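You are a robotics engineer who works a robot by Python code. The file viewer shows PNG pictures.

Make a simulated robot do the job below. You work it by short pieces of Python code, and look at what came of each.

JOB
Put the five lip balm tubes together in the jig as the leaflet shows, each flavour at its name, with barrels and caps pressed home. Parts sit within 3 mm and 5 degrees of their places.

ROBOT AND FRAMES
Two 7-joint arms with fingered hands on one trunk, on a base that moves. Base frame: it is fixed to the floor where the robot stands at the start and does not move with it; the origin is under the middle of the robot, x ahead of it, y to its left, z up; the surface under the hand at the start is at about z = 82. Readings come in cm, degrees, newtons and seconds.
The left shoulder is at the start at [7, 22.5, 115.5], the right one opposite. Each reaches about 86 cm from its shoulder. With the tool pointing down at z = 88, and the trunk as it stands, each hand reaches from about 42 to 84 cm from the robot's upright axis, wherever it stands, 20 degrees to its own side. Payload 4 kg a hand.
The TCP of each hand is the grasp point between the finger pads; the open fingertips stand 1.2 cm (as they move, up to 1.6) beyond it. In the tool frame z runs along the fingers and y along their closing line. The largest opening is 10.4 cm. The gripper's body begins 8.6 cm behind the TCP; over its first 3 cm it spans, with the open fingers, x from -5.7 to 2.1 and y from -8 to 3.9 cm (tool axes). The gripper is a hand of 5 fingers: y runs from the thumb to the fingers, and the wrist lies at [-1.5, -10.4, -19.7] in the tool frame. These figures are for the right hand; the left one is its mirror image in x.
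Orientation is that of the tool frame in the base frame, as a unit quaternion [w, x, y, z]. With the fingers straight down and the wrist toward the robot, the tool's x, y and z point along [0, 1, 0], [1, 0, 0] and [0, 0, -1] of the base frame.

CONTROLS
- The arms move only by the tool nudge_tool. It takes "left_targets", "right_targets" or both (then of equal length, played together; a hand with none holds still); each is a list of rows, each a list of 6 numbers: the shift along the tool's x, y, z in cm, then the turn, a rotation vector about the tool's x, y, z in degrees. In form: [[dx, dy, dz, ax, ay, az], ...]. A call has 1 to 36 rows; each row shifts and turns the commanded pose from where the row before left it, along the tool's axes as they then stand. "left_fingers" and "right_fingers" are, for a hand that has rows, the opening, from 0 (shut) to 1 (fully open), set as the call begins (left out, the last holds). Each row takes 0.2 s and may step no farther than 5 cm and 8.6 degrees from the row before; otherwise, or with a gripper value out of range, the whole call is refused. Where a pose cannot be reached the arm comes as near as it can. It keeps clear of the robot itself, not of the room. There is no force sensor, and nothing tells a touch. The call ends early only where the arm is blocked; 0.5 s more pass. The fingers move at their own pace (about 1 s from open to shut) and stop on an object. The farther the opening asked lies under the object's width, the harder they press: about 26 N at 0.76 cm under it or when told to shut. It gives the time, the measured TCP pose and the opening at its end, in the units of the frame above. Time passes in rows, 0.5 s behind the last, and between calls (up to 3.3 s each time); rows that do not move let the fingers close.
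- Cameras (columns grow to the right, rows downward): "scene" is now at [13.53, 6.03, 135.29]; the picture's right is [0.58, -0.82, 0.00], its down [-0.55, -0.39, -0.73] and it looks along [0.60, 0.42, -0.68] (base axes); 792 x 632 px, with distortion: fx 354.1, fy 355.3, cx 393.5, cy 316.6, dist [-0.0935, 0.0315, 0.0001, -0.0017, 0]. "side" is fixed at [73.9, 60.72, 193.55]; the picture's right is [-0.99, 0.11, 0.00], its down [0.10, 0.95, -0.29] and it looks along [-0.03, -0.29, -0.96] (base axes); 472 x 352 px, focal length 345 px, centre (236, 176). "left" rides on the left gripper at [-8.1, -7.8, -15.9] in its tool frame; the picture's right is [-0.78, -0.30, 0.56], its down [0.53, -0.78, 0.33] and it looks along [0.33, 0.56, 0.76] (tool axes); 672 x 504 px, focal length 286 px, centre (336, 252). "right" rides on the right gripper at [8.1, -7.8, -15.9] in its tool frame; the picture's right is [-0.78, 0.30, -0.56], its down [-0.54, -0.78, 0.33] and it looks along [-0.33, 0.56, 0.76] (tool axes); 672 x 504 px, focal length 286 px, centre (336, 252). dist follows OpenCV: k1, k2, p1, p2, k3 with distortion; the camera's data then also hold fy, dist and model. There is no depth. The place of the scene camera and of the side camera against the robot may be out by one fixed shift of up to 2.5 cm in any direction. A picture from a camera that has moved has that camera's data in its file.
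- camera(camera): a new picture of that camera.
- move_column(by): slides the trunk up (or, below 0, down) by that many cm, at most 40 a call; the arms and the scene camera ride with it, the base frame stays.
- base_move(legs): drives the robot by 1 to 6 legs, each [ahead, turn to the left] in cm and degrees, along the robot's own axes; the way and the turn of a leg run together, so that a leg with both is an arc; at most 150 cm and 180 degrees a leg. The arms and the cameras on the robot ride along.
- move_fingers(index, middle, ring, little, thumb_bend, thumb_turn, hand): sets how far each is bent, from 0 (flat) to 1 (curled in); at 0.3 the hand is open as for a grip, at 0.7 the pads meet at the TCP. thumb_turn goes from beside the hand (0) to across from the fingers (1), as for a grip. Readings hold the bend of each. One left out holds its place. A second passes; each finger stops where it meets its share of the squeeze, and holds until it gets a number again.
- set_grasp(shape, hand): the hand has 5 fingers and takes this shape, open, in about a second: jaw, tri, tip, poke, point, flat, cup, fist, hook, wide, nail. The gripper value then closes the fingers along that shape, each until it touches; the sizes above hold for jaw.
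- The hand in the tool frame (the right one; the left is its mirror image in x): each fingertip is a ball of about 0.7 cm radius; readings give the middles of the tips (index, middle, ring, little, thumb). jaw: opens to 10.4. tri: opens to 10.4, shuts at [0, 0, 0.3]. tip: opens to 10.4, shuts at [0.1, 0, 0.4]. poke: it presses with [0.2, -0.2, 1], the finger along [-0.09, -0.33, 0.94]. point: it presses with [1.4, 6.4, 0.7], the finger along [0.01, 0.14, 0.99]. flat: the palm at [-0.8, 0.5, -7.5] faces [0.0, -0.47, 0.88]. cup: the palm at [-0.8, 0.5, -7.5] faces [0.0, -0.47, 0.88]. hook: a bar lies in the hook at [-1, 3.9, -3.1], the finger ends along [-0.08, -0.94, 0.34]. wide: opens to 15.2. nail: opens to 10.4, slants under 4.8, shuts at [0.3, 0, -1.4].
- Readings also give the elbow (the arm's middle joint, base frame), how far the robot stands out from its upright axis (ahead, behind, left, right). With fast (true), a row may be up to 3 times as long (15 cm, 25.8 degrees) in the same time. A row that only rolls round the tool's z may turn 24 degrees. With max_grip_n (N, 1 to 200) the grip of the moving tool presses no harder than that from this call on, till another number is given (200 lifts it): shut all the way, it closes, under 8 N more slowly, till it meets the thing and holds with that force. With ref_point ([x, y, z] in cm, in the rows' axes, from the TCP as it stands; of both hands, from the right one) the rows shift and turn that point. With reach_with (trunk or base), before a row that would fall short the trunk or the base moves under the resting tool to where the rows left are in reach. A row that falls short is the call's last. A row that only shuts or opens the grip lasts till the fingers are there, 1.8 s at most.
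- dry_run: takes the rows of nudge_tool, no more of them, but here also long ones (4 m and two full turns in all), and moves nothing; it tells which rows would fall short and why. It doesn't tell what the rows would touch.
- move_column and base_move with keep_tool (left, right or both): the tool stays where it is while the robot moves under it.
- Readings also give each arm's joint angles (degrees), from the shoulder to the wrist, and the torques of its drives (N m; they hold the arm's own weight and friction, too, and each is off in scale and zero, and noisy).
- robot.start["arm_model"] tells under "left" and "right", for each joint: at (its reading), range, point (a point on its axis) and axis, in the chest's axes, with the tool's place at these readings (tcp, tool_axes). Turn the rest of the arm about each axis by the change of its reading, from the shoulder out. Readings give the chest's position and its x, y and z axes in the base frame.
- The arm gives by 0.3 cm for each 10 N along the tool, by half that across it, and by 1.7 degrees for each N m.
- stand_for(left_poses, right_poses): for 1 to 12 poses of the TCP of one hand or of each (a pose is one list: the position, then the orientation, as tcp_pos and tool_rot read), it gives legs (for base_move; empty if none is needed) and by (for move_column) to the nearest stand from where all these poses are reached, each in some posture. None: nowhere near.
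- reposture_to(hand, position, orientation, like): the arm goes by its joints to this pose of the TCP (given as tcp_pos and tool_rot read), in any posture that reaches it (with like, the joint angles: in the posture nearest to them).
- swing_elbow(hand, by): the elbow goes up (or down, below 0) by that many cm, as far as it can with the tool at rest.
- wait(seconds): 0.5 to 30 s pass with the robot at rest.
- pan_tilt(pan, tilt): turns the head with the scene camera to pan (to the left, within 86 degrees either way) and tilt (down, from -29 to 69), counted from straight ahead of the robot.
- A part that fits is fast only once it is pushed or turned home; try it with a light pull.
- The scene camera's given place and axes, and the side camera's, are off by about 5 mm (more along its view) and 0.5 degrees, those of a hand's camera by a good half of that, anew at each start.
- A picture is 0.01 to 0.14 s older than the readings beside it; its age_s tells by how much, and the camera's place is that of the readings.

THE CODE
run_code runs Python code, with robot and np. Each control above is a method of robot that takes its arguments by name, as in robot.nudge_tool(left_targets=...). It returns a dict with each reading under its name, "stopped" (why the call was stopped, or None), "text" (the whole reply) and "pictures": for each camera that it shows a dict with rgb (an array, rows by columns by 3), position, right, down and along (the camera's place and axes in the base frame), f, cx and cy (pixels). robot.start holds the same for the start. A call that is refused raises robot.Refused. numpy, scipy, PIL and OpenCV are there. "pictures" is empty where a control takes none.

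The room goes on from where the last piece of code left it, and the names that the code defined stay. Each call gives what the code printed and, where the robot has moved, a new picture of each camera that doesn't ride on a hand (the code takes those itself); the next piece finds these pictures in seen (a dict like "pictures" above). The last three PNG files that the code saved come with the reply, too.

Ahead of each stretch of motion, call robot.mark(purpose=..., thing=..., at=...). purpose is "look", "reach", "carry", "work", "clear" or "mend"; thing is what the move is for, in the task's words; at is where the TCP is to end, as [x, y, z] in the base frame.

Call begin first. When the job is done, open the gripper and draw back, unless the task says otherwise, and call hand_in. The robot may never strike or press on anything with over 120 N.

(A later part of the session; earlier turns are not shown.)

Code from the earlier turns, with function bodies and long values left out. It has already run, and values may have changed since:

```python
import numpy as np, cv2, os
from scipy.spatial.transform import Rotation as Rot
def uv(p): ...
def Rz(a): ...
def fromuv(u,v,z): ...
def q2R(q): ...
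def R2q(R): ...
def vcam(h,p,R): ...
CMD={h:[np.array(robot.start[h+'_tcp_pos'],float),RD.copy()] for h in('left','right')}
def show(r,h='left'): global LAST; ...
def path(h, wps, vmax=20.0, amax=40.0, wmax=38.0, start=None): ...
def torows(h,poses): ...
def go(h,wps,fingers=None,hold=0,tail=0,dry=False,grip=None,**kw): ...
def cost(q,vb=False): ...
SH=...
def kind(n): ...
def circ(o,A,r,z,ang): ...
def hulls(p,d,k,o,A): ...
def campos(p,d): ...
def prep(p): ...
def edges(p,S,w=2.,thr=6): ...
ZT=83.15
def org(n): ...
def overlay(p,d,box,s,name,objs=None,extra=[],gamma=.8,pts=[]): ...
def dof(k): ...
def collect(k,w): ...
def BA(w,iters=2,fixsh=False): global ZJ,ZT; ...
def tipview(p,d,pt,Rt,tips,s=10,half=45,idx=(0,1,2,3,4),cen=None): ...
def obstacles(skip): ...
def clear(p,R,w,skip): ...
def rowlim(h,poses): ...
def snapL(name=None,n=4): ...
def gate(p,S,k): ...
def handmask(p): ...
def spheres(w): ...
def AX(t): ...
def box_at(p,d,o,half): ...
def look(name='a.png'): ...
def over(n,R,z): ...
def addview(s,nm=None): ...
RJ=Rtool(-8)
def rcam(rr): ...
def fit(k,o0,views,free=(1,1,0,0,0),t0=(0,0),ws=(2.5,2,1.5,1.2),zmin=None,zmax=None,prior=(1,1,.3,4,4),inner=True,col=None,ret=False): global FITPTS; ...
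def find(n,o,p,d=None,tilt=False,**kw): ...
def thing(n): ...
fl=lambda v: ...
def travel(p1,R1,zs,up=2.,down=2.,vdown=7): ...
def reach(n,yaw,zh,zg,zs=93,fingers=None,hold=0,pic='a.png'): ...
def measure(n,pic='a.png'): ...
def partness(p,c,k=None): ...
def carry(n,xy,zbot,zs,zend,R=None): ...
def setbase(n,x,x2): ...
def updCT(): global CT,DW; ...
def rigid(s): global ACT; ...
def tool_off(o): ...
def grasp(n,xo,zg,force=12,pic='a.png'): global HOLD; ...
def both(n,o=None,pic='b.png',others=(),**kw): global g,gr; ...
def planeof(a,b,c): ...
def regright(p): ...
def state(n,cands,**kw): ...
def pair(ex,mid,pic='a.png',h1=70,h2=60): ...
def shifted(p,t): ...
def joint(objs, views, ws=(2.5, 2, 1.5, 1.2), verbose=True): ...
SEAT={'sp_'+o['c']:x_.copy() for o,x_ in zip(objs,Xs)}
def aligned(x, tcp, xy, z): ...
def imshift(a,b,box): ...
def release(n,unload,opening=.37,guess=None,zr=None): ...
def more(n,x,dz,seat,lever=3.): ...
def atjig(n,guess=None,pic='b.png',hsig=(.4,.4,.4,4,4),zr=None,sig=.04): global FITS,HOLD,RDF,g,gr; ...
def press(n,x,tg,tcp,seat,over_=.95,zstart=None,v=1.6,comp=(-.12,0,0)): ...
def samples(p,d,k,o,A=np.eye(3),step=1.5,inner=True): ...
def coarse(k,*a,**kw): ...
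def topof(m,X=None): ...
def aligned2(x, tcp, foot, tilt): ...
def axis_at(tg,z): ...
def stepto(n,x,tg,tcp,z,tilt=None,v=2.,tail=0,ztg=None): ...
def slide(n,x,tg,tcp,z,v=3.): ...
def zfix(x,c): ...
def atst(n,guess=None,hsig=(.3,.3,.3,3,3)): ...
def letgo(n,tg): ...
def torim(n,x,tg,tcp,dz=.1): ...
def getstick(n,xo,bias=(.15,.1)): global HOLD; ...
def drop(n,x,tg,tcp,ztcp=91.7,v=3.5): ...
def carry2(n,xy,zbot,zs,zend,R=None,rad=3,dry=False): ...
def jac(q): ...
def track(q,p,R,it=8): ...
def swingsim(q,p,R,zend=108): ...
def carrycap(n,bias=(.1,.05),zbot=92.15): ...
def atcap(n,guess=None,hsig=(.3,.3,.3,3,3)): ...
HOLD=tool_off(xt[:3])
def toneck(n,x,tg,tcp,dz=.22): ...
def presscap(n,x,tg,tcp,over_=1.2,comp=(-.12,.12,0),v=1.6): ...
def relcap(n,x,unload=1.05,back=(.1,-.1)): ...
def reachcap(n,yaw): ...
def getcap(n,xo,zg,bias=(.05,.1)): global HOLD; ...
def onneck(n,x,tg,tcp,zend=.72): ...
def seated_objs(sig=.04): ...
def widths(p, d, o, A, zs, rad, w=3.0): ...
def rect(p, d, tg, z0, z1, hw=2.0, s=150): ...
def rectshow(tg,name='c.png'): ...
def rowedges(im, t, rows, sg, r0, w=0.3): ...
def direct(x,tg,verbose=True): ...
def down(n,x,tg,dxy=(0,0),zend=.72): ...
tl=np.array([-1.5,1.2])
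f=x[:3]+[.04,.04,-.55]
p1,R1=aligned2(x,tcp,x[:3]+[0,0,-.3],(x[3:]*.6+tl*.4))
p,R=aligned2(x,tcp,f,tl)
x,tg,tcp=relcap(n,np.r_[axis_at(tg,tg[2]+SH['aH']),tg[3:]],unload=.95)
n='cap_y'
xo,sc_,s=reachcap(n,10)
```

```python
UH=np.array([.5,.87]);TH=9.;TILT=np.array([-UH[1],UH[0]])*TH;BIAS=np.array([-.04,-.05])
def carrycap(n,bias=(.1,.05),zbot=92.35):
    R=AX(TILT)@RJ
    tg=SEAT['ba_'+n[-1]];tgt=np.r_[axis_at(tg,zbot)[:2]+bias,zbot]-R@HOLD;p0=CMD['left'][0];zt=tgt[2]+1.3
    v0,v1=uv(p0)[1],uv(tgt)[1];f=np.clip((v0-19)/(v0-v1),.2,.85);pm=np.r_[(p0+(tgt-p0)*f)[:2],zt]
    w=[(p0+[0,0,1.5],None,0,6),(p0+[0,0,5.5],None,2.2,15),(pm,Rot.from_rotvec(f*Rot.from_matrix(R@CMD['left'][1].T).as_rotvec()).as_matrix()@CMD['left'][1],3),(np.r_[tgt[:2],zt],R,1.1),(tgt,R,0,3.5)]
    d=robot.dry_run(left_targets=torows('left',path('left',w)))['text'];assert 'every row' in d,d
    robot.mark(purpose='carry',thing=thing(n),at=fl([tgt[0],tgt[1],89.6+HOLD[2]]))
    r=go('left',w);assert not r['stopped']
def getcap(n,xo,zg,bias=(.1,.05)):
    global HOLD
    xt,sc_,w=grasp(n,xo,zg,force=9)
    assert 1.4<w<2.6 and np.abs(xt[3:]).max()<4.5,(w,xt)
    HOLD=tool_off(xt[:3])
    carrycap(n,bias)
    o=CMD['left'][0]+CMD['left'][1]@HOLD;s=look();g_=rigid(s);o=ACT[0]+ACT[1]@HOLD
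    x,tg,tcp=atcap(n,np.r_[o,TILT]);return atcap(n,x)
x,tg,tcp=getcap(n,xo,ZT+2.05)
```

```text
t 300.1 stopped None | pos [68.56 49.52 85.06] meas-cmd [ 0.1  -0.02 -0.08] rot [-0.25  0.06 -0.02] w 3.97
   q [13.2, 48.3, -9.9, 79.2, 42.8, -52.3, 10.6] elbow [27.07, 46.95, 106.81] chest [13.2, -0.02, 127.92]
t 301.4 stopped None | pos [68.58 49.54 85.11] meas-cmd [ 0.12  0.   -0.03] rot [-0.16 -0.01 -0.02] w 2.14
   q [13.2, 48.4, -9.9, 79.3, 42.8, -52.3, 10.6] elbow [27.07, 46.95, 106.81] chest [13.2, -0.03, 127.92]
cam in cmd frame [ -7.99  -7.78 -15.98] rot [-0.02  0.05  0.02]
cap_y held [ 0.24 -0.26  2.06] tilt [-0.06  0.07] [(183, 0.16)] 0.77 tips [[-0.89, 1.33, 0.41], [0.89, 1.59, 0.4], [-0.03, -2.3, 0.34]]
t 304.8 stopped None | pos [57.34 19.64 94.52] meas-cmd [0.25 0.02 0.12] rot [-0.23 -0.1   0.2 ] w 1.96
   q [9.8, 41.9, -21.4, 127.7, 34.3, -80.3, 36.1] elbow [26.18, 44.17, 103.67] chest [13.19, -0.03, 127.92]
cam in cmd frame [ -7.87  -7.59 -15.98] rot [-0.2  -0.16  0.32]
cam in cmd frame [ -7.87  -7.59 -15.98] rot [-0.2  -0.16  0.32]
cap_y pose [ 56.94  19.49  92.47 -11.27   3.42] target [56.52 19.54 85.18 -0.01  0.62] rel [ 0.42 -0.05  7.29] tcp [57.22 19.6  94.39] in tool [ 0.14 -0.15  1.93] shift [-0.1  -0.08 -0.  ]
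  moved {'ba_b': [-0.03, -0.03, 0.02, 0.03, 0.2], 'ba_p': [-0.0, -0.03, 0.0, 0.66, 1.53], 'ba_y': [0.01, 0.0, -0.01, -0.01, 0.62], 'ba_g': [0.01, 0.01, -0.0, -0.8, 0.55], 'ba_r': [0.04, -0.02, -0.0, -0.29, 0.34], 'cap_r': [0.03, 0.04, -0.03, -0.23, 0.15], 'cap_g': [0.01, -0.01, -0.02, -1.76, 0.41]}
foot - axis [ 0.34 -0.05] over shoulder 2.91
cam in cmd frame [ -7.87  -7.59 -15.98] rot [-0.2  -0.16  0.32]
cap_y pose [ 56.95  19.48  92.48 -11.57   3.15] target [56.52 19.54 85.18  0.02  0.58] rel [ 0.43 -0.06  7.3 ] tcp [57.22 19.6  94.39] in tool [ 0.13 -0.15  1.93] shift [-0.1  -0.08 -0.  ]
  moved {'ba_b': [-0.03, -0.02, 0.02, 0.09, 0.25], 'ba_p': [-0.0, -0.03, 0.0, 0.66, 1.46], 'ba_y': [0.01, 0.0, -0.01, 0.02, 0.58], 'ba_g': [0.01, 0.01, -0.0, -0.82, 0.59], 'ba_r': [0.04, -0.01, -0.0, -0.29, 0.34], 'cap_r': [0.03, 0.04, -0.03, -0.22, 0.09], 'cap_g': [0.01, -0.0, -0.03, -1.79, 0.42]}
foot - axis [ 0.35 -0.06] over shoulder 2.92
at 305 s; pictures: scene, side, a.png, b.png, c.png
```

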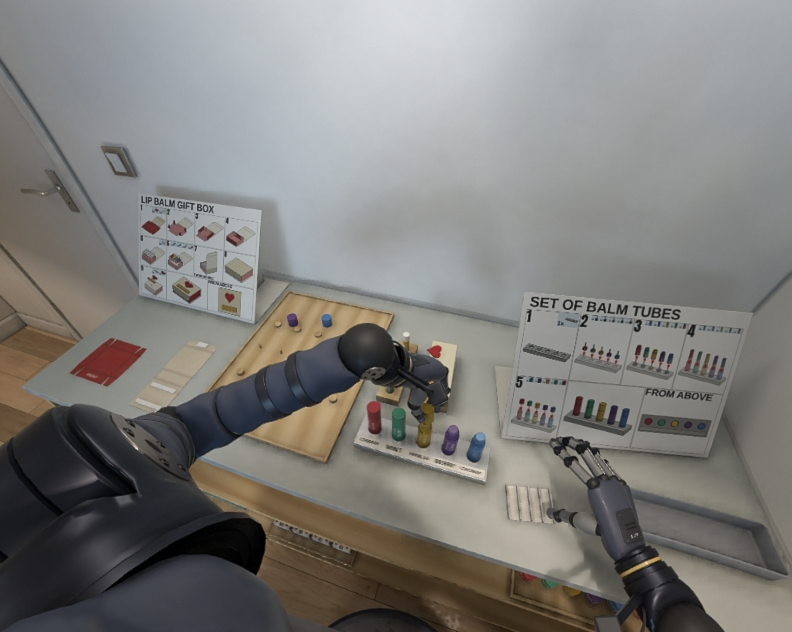

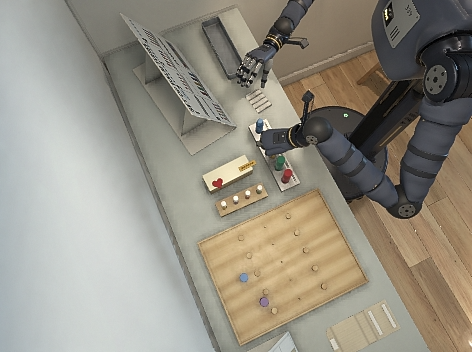

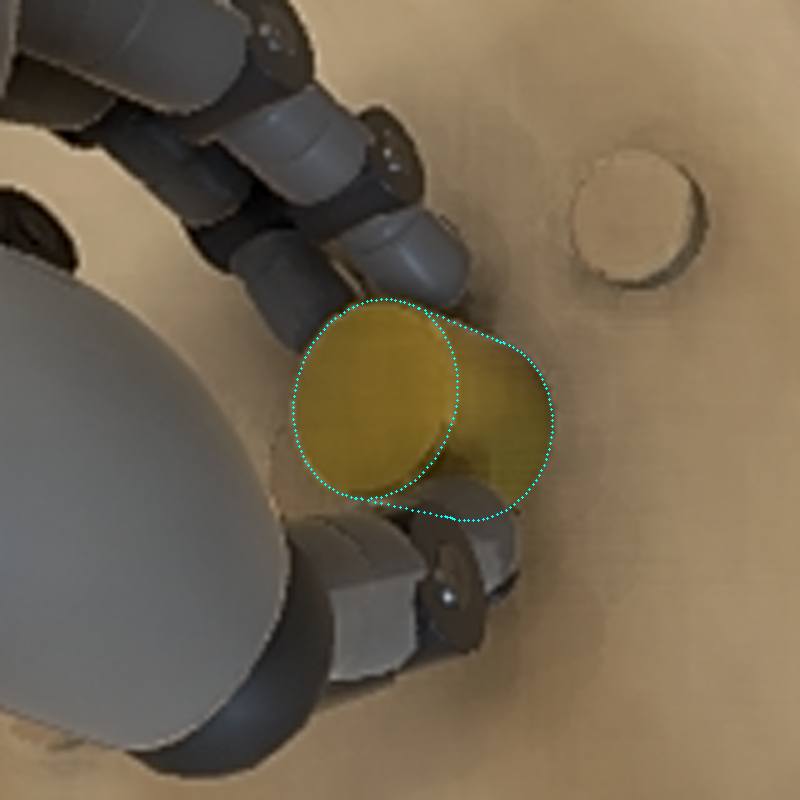

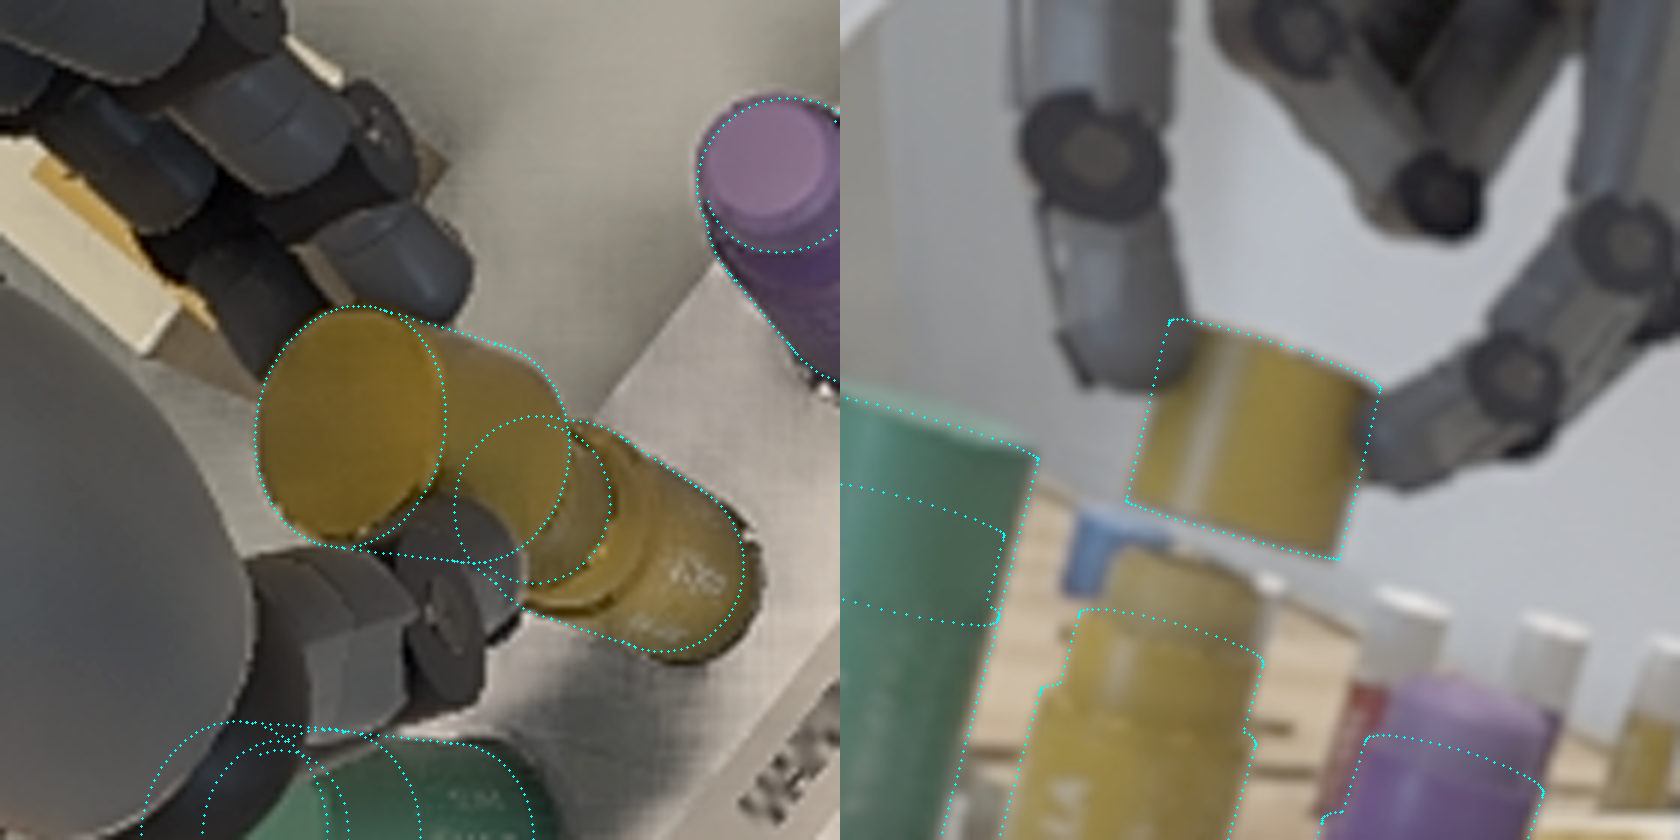

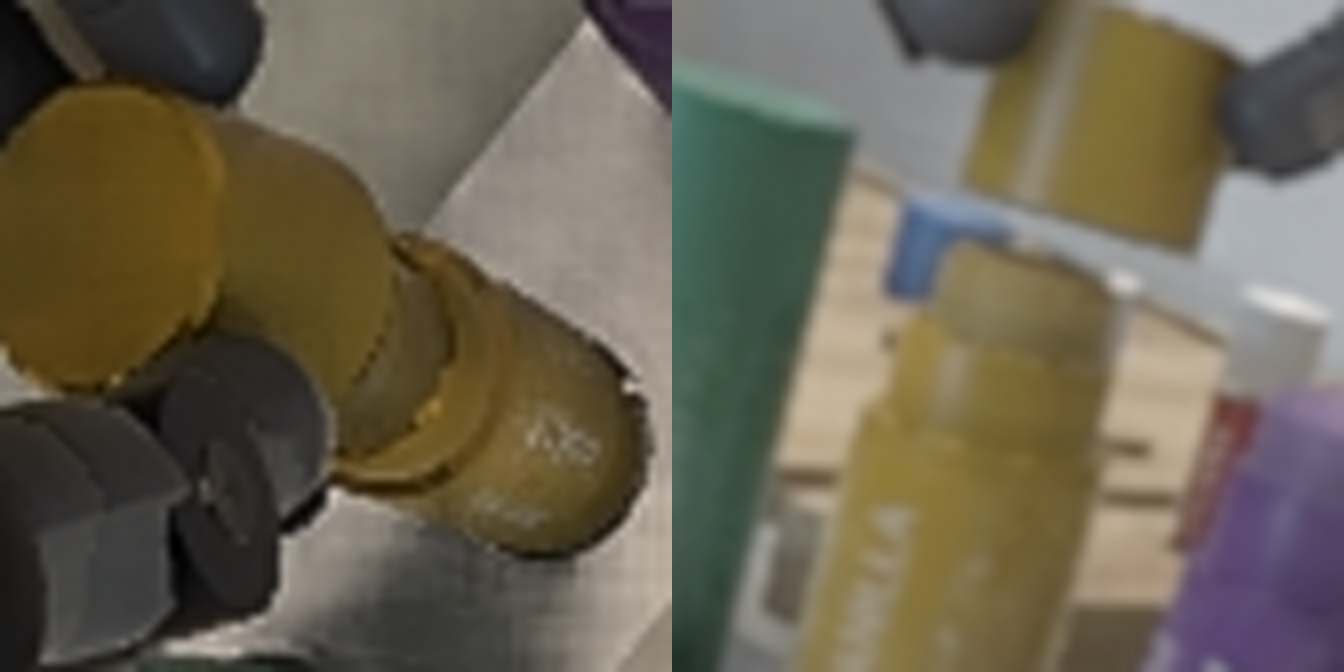

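```python
def tohook(n,x,tg,tcp,dz=.1,lead=.06):
    z=topof(0,tg)[2]+dz;o=np.r_[BIAS+lead*UH,0]
    p1,R=aligned2(x,tcp,axis_at(tg,x[2]-.25)+np.r_[BIAS,0],TILT);f=axis_at(tg,z)+o;p,R=aligned2(x,tcp,f,TILT)
    r=go('left',[(p1,R,.1,2.),(p,R,0,2.)],amax=6,wmax=12,vmax=4);assert not r['stopped']
    x,tg,tcp=atcap(n,np.r_[f,TILT],hsig=(.2,.2,.2,2,2));x,tg,tcp=atcap(n,x,hsig=(.2,.2,.2,2,2))
    d=(x[:3]-axis_at(tg,x[2]))[:2]-BIAS;print('along',round(d@UH,2),'across',round(d@[UH[1],-UH[0]],2),'over rim',round(x[2]-topof(0,tg)[2],2),'tube tilt',tg[3:].round(1),SEAT['ba_'+n[-1]][3:].round(1))
    return x,tg,tcp
x,tg,tcp=tohook(n,x,tg,tcp);rectshow(tg,'a.png')
```

```text
t 306.9 stopped None | pos [56.74 19.52 92.92] meas-cmd [-0.02 -0.03  0.14] rot [0.04 0.05 0.2 ] w 1.97
   q [11.0, 40.8, -25.1, 126.9, 30.4, -83.1, 36.0] elbow [26.82, 43.45, 103.05] chest [13.17, -0.05, 127.93]
cam in cmd frame [ -8.19  -7.96 -16.11] rot [0.08 0.09 0.24]
cap_y pose [56.37 19.59 91.02 -5.39  3.72] target [56.53 19.55 85.17 -0.53  1.03] rel [-0.16  0.03  5.86] tcp [56.68 19.49 92.87] in tool [ 0.21 -0.15  1.86] shift [-0.02 -0.02 -0.01]
  moved {'ba_b': [-0.02, -0.01, 0.02, 0.16, 0.19], 'ba_p': [-0.0, -0.03, 0.0, 0.72, 1.44], 'ba_y': [0.02, 0.02, -0.01, -0.53, 1.03], 'ba_g': [0.01, 0.01, -0.0, -0.68, 0.64], 'ba_r': [0.03, -0.01, -0.0, -0.39, 0.33], 'cap_r': [0.01, 0.02, -0.02, -0.24, 0.34], 'cap_g': [0.01, -0.0, -0.03, -2.11, 0.63]}
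foot - axis [-0.26 -0.02] over shoulder 1.47
cam in cmd frame [ -8.19  -7.96 -16.11] rot [0.08 0.09 0.24]
cap_y pose [56.4  19.65 90.99 -3.67  3.32] target [56.52 19.55 85.17 -0.47  1.07] rel [-0.13  0.1   5.83] tcp [56.68 19.49 92.86] in tool [ 0.28 -0.13  1.87] shift [-0.02 -0.02 -0.02]
  moved {'ba_b': [-0.02, -0.01, 0.02, 0.11, 0.12], 'ba_p': [-0.0, -0.03, 0.0, 0.72, 1.43], 'ba_y': [0.01, 0.02, -0.02, -0.47, 1.07], 'ba_g': [0.01, 0.01, -0.0, -0.7, 0.63], 'ba_r': [0.04, -0.01, -0.0, -0.38, 0.32], 'cap_r': [0.01, 0.01, -0.03, -0.23, 0.37], 'cap_g': [0.01, -0.0, -0.03, -2.09, 0.64]}
foot - axis [-0.24  0.05] over shoulder 1.44
along -0.01 across -0.22 over rim 0.24 tube tilt [-0.5  1.1] [-0.2  0.8]
right is [ 0.64 -0.77 -0.01]
right is [ 0.92 -0.38 -0.01]
at 307 s; pictures: scene, side, b.png, c.png, a.png
```

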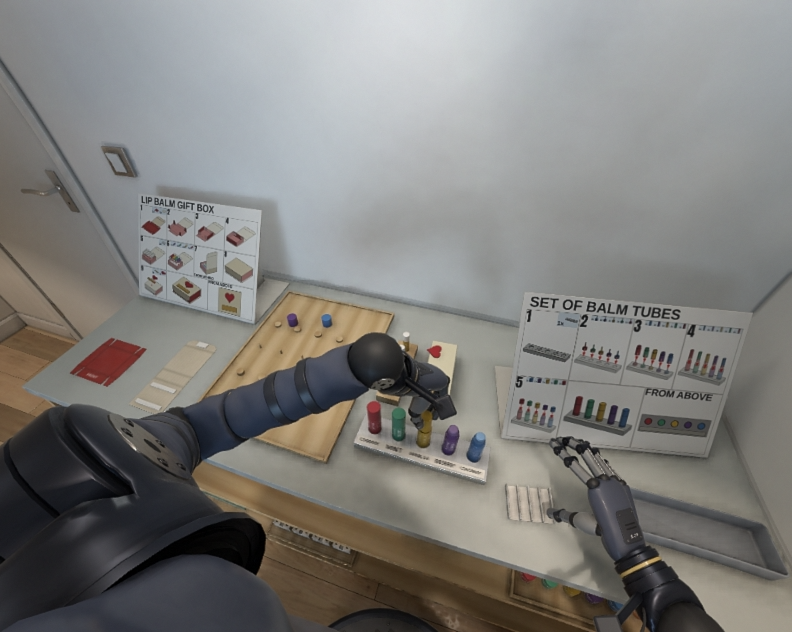

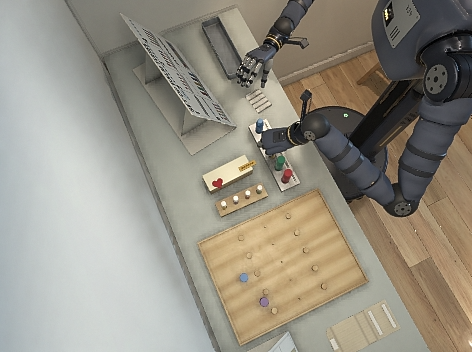

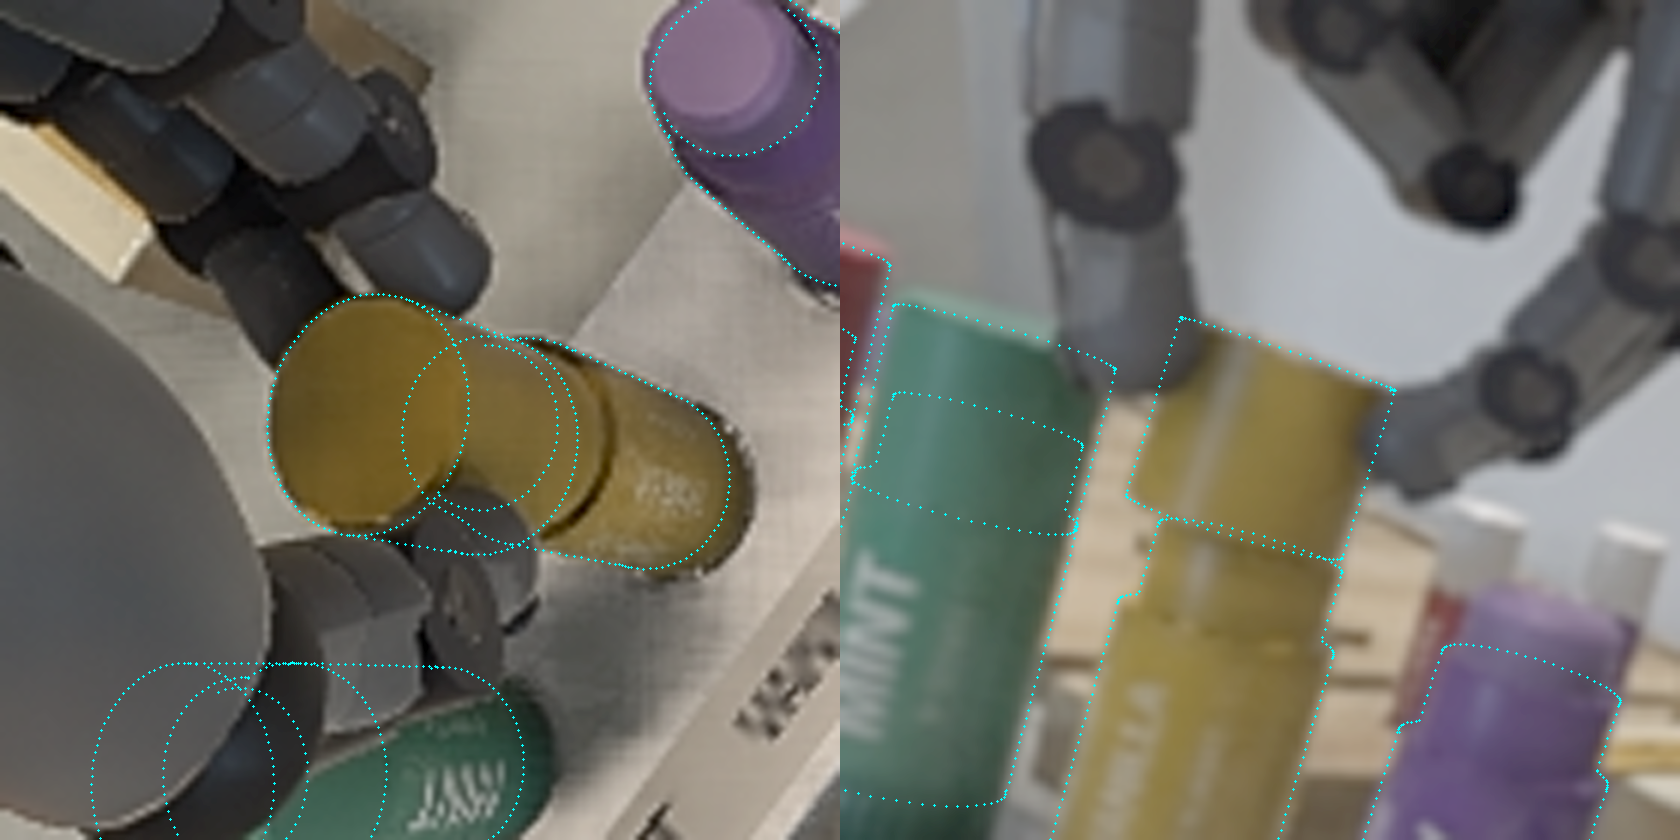

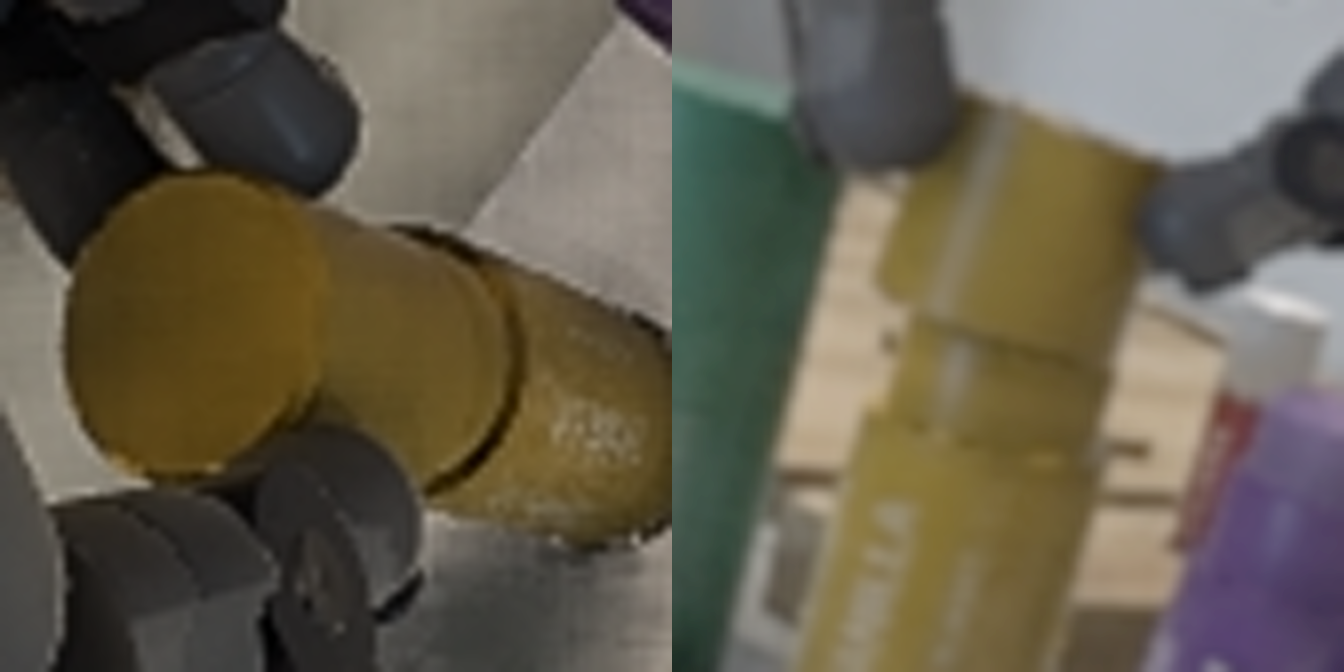

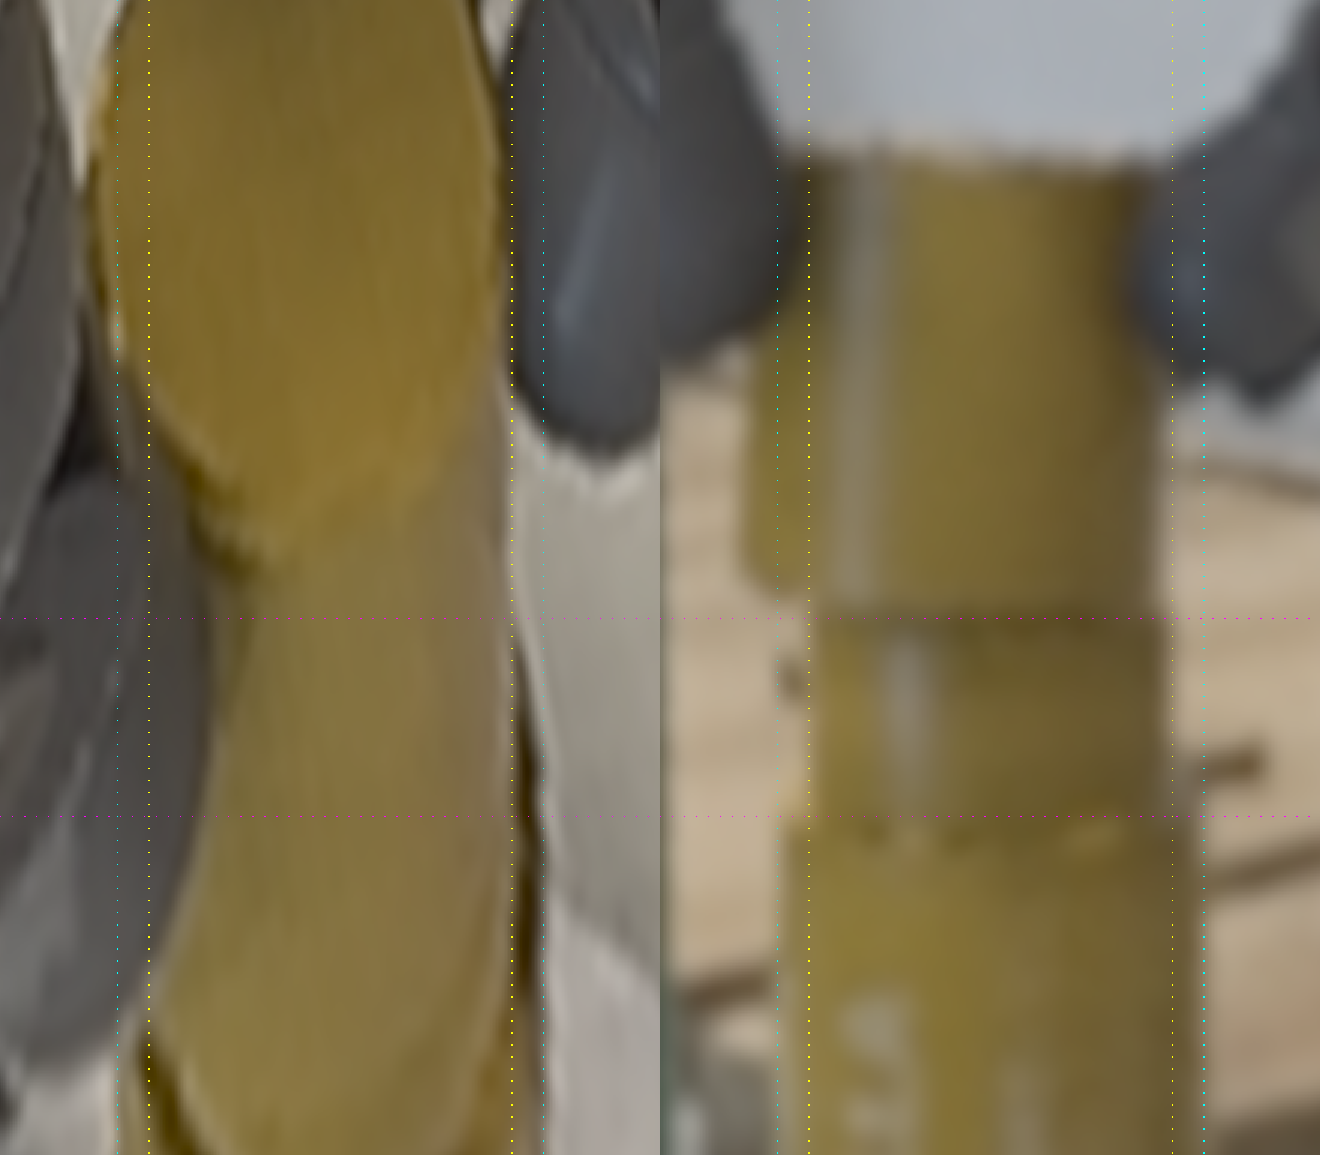

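```python
def state(n,guess):
    x,tg,tcp=atcap(n,guess,hsig=(.2,.2,.2,1.5,1.5))
    d=(x[:3]-axis_at(tg,x[2]))[:2]-BIAS;print('along',round(d@UH,2),'across',round(d@[UH[1],-UH[0]],2),'over rim',round(x[2]-topof(0,tg)[2],2),'tube tilt',tg[3:].round(1),SEAT['ba_'+n[-1]][3:].round(1))
    direct(x,tg);rectshow(tg,'a.png');return x,tg,tcp
p0=CMD['left'][0]
r=go('left',[(p0+[.25,0,0],None,.03,1),(p0+[.25,0,-.12],None,0,1)],amax=6,vmax=2)
x,tg,tcp=state(n,np.r_[x[:3]+[.25,0,-.12],-4,4.5])
```

```text
t 307.9 stopped None | pos [56.97 19.67 92.93] meas-cmd [-0.04  0.12  0.27] rot [ 0.11 -0.03  0.19] w 1.98
   q [11.2, 40.6, -25.2, 126.5, 30.3, -82.9, 35.8] elbow [26.82, 43.57, 103.27] chest [13.14, -0.05, 127.92]
cam in cmd frame [ -8.21  -7.97 -16.13] rot [0.17 0.06 0.15]
cap_y pose [56.63 19.69 90.95 -3.85  3.93] target [56.56 19.58 85.18 -0.57  2.88] rel [0.06 0.11 5.78] tcp [56.9  19.5  92.77] in tool [ 0.3  -0.13  1.82] shift [-0.05 -0.   -0.02]
  moved {'ba_b': [-0.04, -0.03, 0.02, -0.02, 0.3], 'ba_p': [-0.01, -0.04, 0.0, 0.79, 1.48], 'ba_y': [0.05, 0.05, -0.01, -0.57, 2.88], 'ba_g': [0.01, 0.01, -0.0, -0.75, 0.58], 'ba_r': [0.04, -0.01, -0.0, -0.32, 0.38], 'cap_r': [0.01, 0.02, -0.03, -0.41, 0.68], 'cap_g': [0.01, -0.0, -0.03, -2.3, 0.98]}
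foot - axis [-0.23  0.05] over shoulder 1.39
along -0.01 across -0.21 over rim 0.19 tube tilt [-0.6  2.9] [-0.2  0.8]
{'cap': [1.649, 1.032], 'neck': [1.088, 1.118], 'barrel': [1.286, 1.308], 'Lcap': [1.281, 1.231], 'Lbarrel': [1.19, 1.306]}
direct: side -0.321 -0.276 hand view -0.075 -> offset [-0.46 -0.27] [-0.39 -0.21]
right is [ 0.61 -0.79 -0.02]
right is [ 0.92 -0.39 -0.04]
at 308 s; pictures: scene, side, b.png, c.png, a.png
```

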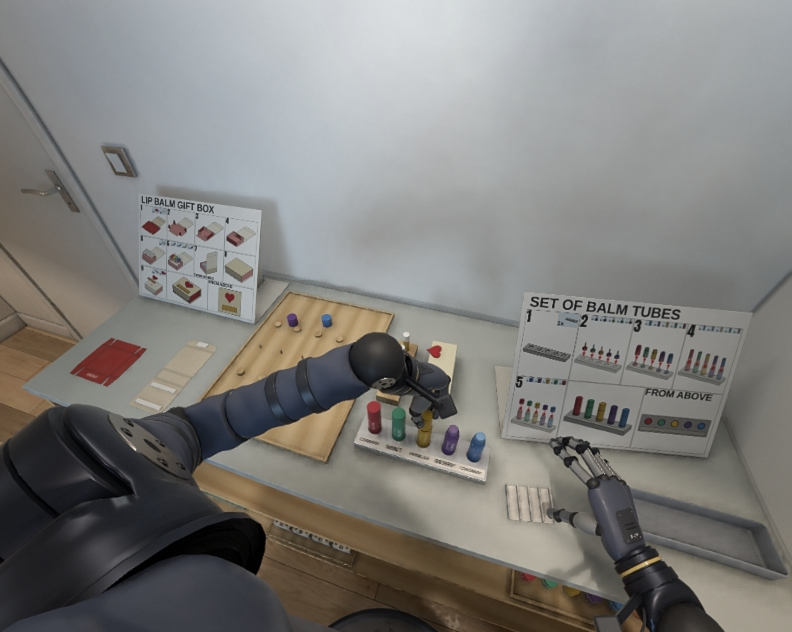

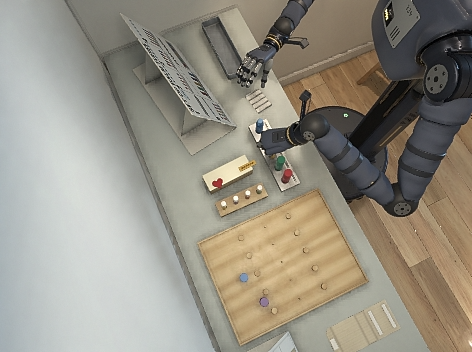

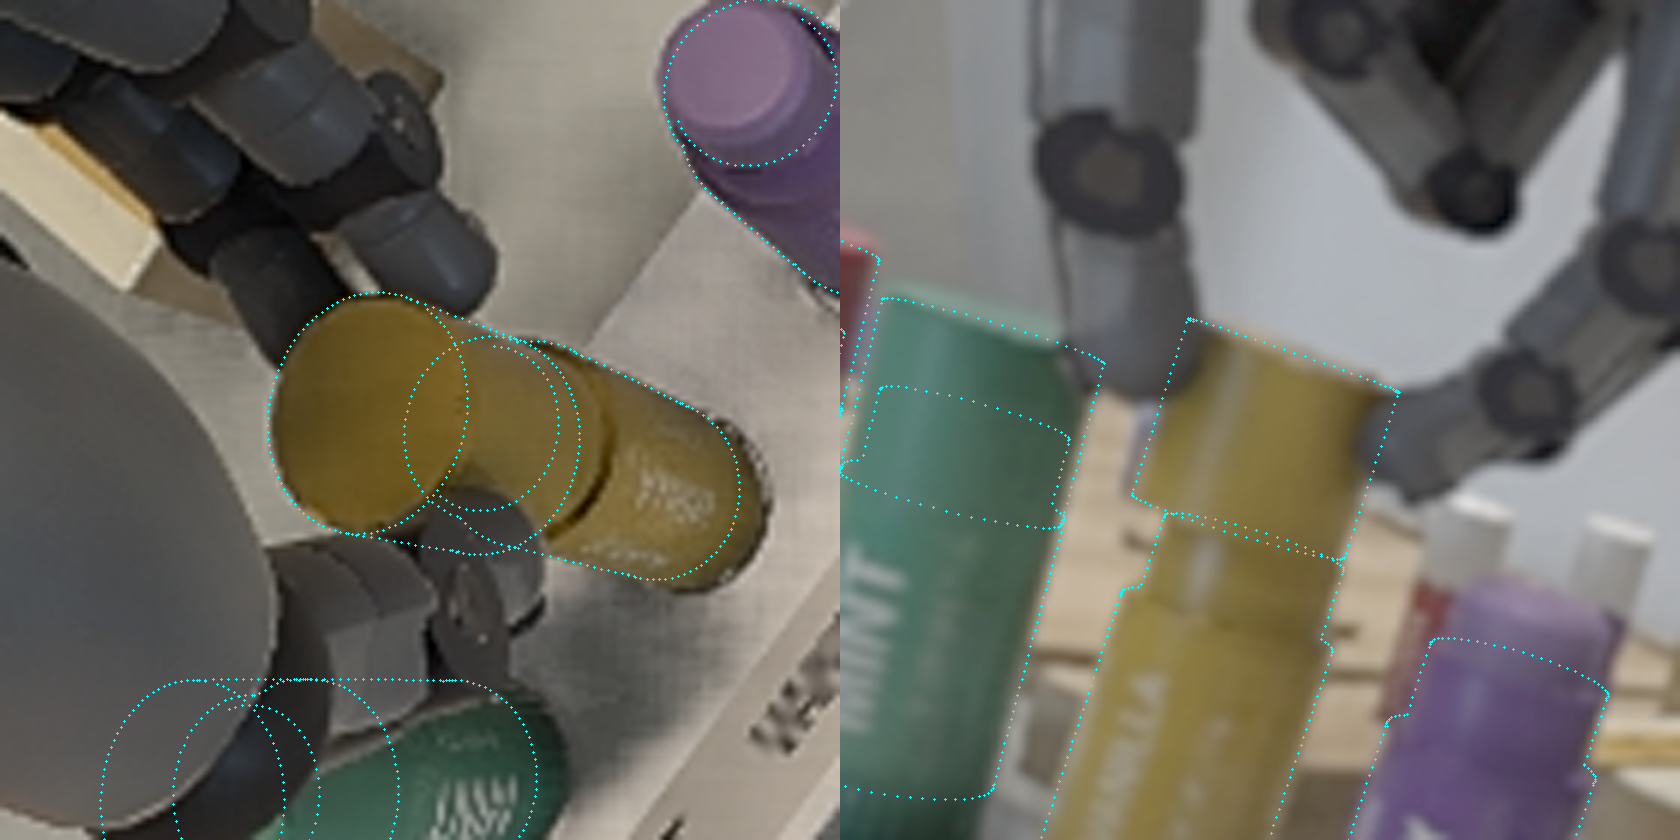

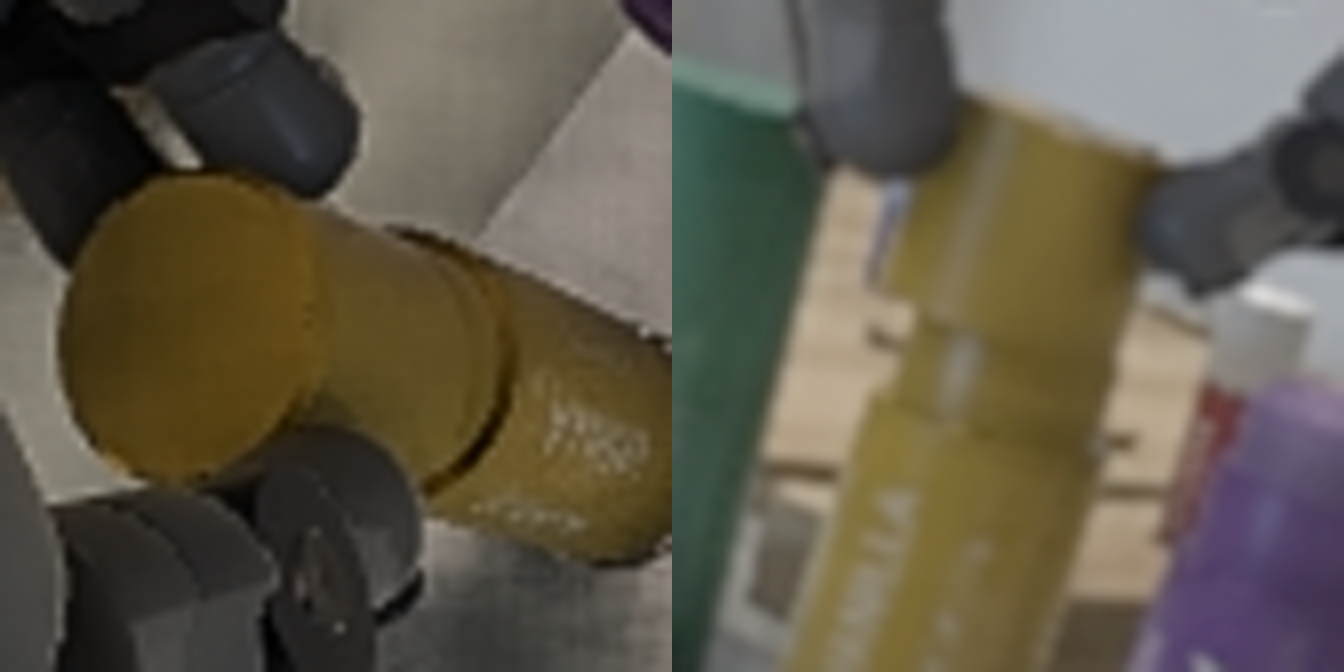

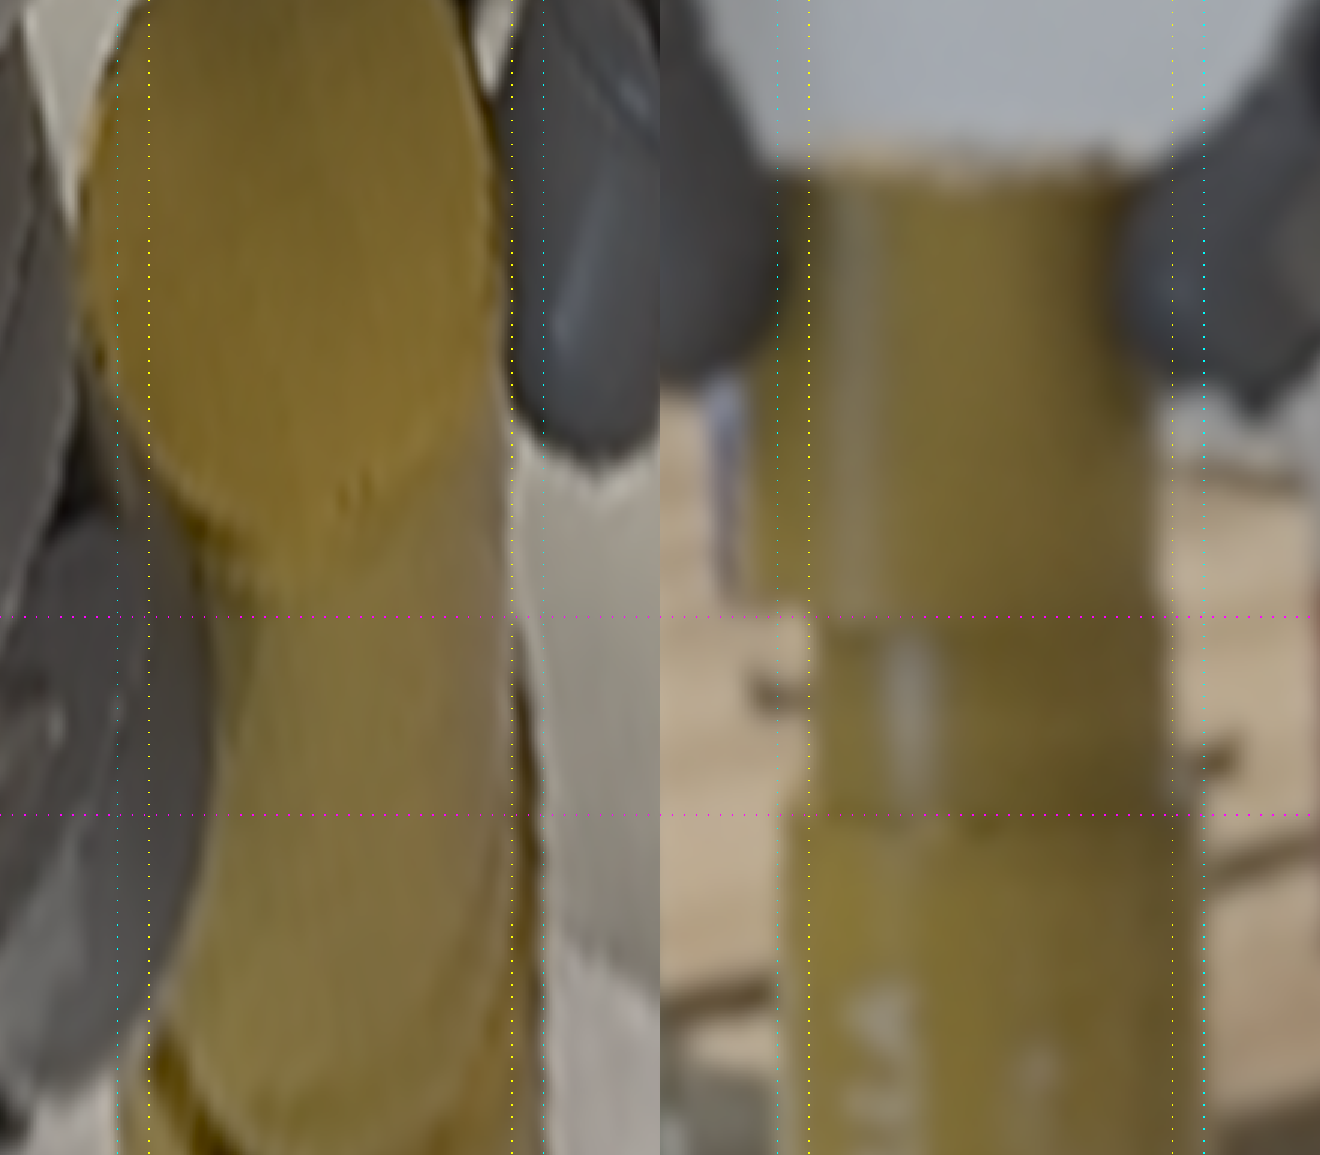

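```python
robot.mark(purpose='mend',thing=thing(n),at=fl(tcp-[0,0,.5]))
p0=CMD['left'][0]
r=go('left',[(p0+[0,0,.42],None,0,1.5)],amax=6,vmax=2)
x,tg,tcp=state(n,np.r_[x[:3]+[0,0,.15],-4,4.5])
```

```text
t 308.7 stopped None | pos [57.1  19.63 92.99] meas-cmd [ 0.09  0.08 -0.09] rot [0.04 0.05 0.2 ] w 1.96
   q [11.5, 40.7, -25.1, 126.7, 30.7, -83.4, 35.9] elbow [27.23, 43.21, 103.43] chest [13.2, -0.03, 127.91]
cam in cmd frame [ -7.92  -7.97 -15.92] rot [0.11 0.09 0.17]
cap_y pose [56.6  19.66 91.12 -4.29  3.42] target [56.49 19.54 85.16 -0.01  0.64] rel [0.11 0.12 5.96] tcp [56.89 19.52 93.  ] in tool [ 0.26 -0.13  1.89] shift [-0.07 -0.14 -0.05]
  moved {'ba_b': [-0.02, -0.02, 0.02, 0.04, 0.15], 'ba_p': [-0.0, -0.03, 0.0, 0.68, 1.45], 'ba_y': [-0.02, 0.0, -0.02, -0.01, 0.64], 'ba_g': [0.0, 0.01, -0.0, -0.73, 0.64], 'ba_r': [0.05, -0.01, -0.0, -0.32, 0.4], 'cap_r': [0.02, 0.04, -0.03, -0.42, 0.45], 'cap_g': [0.01, 0.01, -0.04, -2.65, 1.18]}
foot - axis [0.05 0.12] over shoulder 1.57
along 0.19 across -0.01 over rim 0.37 tube tilt [-0.   0.6] [-0.2  0.8]
{'cap': [1.405, 1.257], 'neck': [1.128, 1.141], 'barrel': [1.292, 1.305], 'Lcap': [1.312, 1.178], 'Lbarrel': [1.302, 1.326]}
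direct: side -0.08 -0.048 hand view -0.148 -> offset [-0.01  0.18] [0.04 0.23]
right is [ 0.65 -0.76 -0.01]
right is [ 0.92 -0.38 -0.01]
at 309 s; pictures: scene, side, b.png, c.png, a.png
```

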